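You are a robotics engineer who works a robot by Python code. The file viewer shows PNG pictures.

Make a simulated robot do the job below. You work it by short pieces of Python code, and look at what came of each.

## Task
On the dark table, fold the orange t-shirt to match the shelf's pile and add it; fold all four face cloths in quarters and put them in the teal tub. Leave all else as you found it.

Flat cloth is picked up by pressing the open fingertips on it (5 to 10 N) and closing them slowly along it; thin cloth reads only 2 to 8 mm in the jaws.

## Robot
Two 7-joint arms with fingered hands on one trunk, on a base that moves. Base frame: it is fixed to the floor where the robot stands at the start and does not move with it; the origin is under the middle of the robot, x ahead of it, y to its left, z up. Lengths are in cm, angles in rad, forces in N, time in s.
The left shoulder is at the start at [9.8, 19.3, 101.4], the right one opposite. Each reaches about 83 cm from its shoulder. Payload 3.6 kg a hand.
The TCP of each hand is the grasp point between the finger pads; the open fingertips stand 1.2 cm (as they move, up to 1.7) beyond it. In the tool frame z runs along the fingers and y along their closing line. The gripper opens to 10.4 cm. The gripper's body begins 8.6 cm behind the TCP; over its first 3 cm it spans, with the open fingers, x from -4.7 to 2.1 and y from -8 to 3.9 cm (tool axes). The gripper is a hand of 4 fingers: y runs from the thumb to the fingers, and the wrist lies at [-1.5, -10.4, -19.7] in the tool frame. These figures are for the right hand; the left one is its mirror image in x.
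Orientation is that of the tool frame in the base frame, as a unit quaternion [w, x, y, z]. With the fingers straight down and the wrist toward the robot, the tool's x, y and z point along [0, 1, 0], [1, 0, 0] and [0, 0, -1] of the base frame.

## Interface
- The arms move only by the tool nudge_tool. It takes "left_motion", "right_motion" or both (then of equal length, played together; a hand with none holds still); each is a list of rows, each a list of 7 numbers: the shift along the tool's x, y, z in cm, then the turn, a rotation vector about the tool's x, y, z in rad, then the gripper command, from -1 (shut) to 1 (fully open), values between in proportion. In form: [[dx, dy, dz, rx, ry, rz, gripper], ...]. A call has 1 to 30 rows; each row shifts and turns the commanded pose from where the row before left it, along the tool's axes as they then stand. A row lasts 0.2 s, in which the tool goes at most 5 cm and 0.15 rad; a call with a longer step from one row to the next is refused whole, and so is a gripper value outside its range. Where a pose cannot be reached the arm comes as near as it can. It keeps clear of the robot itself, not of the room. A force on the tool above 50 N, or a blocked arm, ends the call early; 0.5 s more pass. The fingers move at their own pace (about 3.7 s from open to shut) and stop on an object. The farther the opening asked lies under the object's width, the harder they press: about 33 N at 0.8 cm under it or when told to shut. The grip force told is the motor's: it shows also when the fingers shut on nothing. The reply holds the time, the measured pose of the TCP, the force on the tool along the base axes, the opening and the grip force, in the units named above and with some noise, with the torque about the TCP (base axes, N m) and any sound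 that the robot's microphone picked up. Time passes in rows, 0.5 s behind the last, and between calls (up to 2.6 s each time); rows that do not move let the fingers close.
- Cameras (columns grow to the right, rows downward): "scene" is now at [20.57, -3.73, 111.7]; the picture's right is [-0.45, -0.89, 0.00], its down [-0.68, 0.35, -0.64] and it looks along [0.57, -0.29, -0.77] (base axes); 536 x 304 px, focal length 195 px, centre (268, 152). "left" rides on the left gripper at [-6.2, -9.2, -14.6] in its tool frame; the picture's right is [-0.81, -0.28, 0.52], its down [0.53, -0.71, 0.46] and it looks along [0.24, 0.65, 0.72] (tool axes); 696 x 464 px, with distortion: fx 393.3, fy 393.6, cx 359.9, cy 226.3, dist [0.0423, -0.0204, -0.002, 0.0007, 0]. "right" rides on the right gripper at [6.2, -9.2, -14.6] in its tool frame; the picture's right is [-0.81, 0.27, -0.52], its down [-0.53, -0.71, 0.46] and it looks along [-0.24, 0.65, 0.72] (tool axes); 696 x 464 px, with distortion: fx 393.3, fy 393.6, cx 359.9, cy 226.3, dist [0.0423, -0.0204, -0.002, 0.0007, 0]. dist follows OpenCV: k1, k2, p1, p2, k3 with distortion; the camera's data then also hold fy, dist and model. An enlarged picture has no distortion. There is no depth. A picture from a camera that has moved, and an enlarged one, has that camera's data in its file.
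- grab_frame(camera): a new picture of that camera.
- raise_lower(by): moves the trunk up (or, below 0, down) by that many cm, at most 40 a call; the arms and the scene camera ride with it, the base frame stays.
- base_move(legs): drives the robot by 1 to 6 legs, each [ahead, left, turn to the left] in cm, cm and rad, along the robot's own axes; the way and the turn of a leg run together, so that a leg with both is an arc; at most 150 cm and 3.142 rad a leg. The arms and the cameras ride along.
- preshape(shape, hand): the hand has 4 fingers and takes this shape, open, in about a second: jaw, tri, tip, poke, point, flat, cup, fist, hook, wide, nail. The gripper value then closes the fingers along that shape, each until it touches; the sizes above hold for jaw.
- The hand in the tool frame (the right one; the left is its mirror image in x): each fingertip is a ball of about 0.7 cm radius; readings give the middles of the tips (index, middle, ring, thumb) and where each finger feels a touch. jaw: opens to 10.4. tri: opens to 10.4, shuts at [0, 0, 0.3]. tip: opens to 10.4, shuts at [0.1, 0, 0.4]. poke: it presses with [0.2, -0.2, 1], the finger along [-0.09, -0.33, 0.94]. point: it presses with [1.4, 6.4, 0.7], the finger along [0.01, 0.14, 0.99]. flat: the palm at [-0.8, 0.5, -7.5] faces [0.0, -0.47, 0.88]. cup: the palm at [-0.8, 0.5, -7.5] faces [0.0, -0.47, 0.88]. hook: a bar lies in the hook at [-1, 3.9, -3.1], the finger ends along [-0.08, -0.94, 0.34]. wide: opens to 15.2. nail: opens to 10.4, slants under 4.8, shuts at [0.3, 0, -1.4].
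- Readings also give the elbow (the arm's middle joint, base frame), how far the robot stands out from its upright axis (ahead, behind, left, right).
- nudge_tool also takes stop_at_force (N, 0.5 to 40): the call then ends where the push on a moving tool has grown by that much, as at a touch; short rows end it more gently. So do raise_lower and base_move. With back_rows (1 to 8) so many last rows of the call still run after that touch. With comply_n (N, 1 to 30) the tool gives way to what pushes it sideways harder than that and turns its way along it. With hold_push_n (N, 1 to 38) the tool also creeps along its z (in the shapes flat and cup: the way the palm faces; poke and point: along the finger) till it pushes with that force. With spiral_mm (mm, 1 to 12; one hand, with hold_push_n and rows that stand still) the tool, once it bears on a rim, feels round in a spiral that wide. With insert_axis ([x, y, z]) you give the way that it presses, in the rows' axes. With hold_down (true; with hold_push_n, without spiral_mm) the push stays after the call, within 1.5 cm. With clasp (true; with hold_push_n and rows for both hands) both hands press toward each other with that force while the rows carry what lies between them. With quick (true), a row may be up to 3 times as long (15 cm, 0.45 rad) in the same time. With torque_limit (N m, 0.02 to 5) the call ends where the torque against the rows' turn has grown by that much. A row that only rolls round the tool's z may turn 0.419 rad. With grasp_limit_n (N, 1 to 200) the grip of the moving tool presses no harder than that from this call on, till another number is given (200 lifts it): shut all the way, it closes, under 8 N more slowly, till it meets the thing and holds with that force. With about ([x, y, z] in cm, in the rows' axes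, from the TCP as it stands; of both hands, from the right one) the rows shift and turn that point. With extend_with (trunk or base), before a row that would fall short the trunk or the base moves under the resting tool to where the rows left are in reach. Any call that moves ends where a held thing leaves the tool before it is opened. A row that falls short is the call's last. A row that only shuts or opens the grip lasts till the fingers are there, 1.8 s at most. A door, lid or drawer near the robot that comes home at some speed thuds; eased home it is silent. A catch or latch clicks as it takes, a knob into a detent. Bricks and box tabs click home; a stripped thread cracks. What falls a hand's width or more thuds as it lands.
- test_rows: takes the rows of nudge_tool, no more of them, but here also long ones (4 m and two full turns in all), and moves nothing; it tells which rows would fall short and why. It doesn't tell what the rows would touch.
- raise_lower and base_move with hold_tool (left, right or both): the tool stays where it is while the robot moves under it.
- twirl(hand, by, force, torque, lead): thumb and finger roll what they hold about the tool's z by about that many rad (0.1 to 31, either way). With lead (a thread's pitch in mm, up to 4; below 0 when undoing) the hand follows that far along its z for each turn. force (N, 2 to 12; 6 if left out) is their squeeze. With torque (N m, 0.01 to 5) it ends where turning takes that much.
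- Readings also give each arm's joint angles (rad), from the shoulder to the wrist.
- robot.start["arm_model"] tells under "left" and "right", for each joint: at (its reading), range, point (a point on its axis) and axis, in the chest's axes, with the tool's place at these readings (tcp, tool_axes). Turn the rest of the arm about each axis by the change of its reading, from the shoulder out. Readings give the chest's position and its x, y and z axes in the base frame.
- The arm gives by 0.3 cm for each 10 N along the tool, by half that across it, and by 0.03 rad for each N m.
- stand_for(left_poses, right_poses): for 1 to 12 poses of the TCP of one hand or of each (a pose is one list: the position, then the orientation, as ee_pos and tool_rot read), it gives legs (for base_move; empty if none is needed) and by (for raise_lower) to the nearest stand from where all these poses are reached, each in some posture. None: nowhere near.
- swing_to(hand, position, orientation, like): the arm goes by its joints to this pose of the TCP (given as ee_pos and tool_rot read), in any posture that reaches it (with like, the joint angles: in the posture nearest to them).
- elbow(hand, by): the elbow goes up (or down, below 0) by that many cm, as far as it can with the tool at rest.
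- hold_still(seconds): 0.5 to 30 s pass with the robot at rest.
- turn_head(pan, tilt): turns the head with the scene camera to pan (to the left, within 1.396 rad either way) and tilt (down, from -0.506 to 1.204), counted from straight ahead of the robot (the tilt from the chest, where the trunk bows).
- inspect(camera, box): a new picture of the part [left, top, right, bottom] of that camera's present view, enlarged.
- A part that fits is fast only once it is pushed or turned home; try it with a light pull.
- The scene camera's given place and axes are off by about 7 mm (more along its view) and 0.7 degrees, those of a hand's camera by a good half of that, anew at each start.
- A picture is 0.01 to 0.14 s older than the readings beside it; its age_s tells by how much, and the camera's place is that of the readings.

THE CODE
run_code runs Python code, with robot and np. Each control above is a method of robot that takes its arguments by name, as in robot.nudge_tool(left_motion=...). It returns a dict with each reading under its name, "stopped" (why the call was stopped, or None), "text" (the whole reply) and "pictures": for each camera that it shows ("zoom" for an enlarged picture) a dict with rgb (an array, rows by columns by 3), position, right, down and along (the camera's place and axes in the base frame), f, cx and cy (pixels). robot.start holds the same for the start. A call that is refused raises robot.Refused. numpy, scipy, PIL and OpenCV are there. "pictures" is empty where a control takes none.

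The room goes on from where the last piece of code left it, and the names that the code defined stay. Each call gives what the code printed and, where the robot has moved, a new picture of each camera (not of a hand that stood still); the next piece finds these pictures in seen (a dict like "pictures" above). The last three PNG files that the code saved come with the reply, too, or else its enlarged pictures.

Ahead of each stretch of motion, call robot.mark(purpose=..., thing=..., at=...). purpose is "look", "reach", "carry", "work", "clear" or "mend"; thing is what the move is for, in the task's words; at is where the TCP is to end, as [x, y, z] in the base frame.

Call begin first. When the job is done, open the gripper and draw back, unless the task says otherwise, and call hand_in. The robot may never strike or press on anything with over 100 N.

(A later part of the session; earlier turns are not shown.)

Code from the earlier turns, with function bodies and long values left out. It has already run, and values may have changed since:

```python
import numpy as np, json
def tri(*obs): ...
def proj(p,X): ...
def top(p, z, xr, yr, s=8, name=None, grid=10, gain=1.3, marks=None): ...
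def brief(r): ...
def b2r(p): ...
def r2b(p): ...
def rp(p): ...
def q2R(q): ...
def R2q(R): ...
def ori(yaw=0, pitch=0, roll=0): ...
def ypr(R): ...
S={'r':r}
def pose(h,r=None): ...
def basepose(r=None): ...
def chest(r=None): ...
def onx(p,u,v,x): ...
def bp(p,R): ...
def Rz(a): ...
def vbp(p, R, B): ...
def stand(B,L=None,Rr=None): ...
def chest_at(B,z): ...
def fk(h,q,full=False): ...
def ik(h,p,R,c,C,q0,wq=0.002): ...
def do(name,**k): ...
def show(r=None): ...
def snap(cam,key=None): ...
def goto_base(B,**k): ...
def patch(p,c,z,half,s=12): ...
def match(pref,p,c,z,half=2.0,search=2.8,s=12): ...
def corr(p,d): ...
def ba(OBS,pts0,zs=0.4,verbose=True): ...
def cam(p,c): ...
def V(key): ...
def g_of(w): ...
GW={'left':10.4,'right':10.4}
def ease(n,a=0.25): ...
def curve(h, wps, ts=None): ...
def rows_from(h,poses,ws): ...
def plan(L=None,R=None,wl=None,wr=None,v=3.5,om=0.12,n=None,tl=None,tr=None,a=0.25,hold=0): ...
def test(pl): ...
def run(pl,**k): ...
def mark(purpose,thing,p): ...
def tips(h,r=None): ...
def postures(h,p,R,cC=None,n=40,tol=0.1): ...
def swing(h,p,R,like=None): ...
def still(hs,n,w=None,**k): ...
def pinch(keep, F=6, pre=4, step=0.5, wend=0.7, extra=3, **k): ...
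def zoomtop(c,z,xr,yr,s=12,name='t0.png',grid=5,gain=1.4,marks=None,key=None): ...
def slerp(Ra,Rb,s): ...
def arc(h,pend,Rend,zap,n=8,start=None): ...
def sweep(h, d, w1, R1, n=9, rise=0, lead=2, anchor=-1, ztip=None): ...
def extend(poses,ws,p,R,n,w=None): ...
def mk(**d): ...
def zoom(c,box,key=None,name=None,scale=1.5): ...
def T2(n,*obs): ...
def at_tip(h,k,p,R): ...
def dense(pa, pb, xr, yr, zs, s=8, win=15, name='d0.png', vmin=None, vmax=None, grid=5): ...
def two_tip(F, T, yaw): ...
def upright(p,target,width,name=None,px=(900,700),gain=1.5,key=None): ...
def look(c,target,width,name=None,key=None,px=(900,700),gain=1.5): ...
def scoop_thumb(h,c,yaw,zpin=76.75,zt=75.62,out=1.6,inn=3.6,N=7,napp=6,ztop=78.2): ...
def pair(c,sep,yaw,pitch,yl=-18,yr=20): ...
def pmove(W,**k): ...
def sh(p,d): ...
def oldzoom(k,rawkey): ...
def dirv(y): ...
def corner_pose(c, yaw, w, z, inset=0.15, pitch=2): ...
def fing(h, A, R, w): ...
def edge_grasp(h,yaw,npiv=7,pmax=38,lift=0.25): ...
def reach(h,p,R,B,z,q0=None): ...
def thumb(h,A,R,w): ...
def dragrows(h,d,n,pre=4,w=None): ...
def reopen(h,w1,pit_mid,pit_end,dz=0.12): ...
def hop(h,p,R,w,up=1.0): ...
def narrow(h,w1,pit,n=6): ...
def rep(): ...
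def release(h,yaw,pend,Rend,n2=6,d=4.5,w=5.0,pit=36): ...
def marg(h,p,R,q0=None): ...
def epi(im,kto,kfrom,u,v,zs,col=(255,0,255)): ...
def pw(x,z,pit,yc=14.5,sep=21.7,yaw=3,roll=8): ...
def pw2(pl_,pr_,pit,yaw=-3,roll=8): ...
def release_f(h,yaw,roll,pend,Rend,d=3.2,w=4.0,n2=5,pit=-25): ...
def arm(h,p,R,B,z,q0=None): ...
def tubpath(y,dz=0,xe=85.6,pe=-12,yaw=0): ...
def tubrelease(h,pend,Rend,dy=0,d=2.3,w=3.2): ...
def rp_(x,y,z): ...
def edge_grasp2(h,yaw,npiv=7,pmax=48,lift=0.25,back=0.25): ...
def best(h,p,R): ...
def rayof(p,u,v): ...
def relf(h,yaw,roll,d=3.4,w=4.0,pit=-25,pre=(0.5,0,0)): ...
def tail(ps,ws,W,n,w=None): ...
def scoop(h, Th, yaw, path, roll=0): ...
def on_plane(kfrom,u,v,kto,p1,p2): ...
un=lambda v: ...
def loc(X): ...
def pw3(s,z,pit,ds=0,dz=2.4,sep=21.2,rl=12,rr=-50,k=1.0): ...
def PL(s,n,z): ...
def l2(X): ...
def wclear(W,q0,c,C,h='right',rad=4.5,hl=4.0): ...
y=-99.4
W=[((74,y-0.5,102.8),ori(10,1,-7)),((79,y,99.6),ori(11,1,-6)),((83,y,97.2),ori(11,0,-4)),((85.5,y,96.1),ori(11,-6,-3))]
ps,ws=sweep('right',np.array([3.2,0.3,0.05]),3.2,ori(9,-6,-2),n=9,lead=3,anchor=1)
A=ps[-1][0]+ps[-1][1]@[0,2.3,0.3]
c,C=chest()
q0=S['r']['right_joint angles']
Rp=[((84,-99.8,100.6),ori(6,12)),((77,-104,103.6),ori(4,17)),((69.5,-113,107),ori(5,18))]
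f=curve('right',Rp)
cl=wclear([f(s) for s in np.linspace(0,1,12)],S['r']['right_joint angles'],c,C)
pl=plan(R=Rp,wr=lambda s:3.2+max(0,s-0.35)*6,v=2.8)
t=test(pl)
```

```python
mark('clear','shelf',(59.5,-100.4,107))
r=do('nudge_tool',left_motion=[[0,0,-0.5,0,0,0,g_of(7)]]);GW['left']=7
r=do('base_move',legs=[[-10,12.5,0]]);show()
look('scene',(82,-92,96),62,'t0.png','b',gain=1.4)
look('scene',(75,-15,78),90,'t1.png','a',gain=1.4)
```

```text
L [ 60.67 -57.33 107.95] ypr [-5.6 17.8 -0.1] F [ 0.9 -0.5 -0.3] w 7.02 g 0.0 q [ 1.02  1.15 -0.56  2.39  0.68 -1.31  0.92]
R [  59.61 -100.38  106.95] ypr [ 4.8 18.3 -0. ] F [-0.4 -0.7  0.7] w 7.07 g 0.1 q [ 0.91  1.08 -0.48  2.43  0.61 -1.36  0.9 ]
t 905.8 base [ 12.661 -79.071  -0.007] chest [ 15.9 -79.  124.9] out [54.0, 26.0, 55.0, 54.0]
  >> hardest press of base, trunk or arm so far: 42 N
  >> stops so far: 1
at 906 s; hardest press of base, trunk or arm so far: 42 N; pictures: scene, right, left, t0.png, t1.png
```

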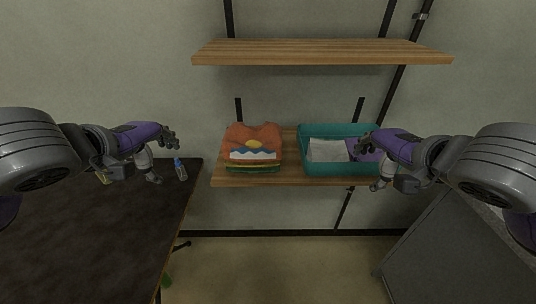

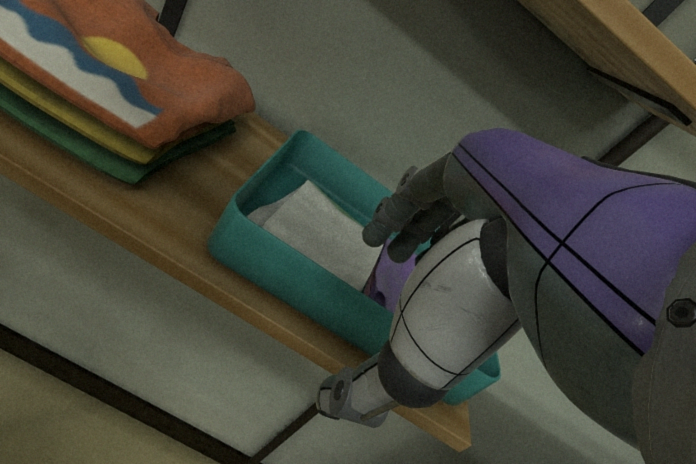

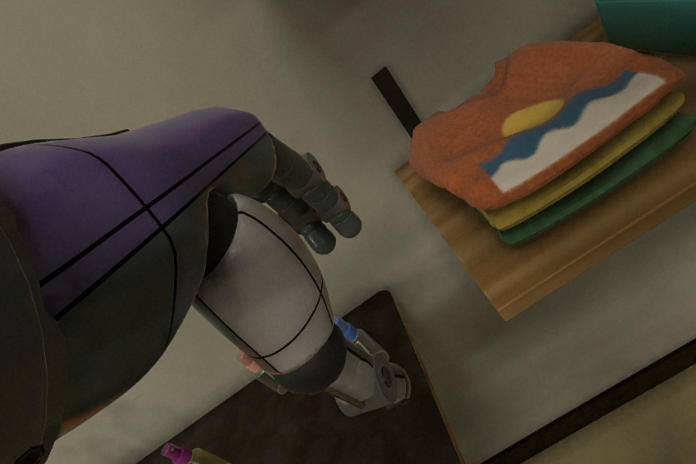

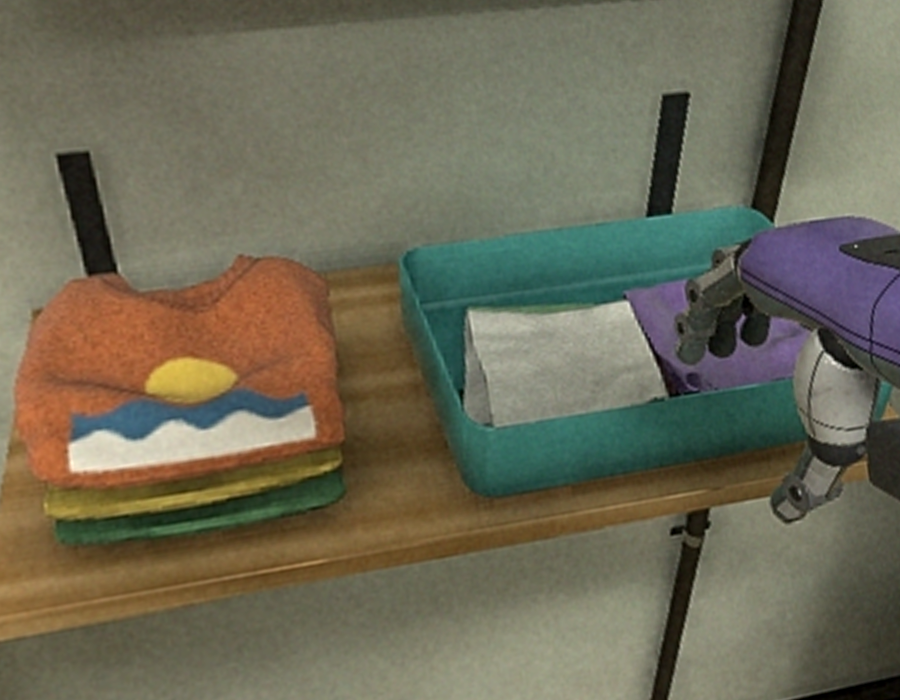

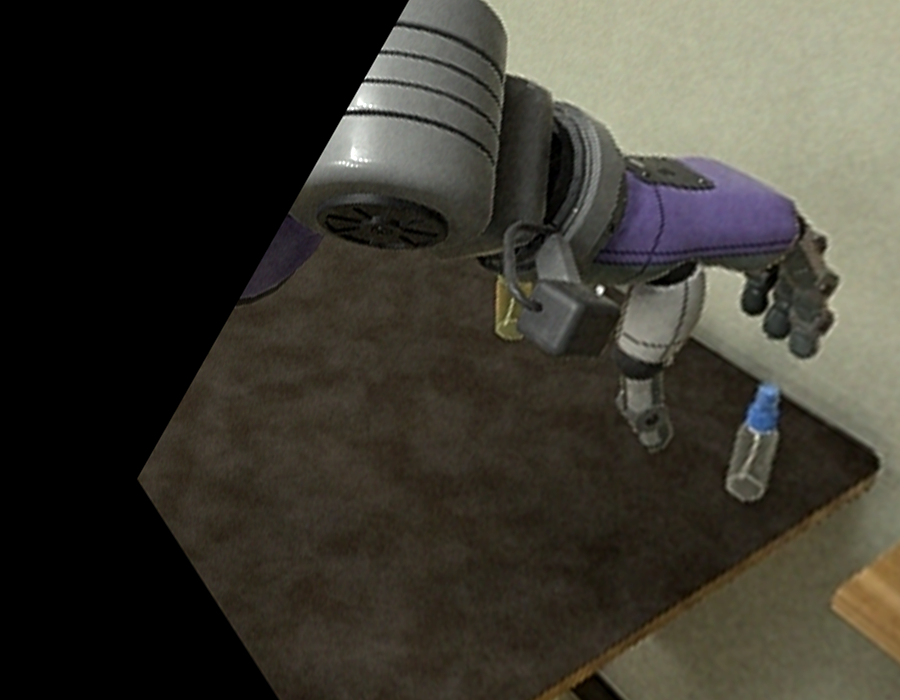

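Request:
hand_in()

```text
Handed in.
```

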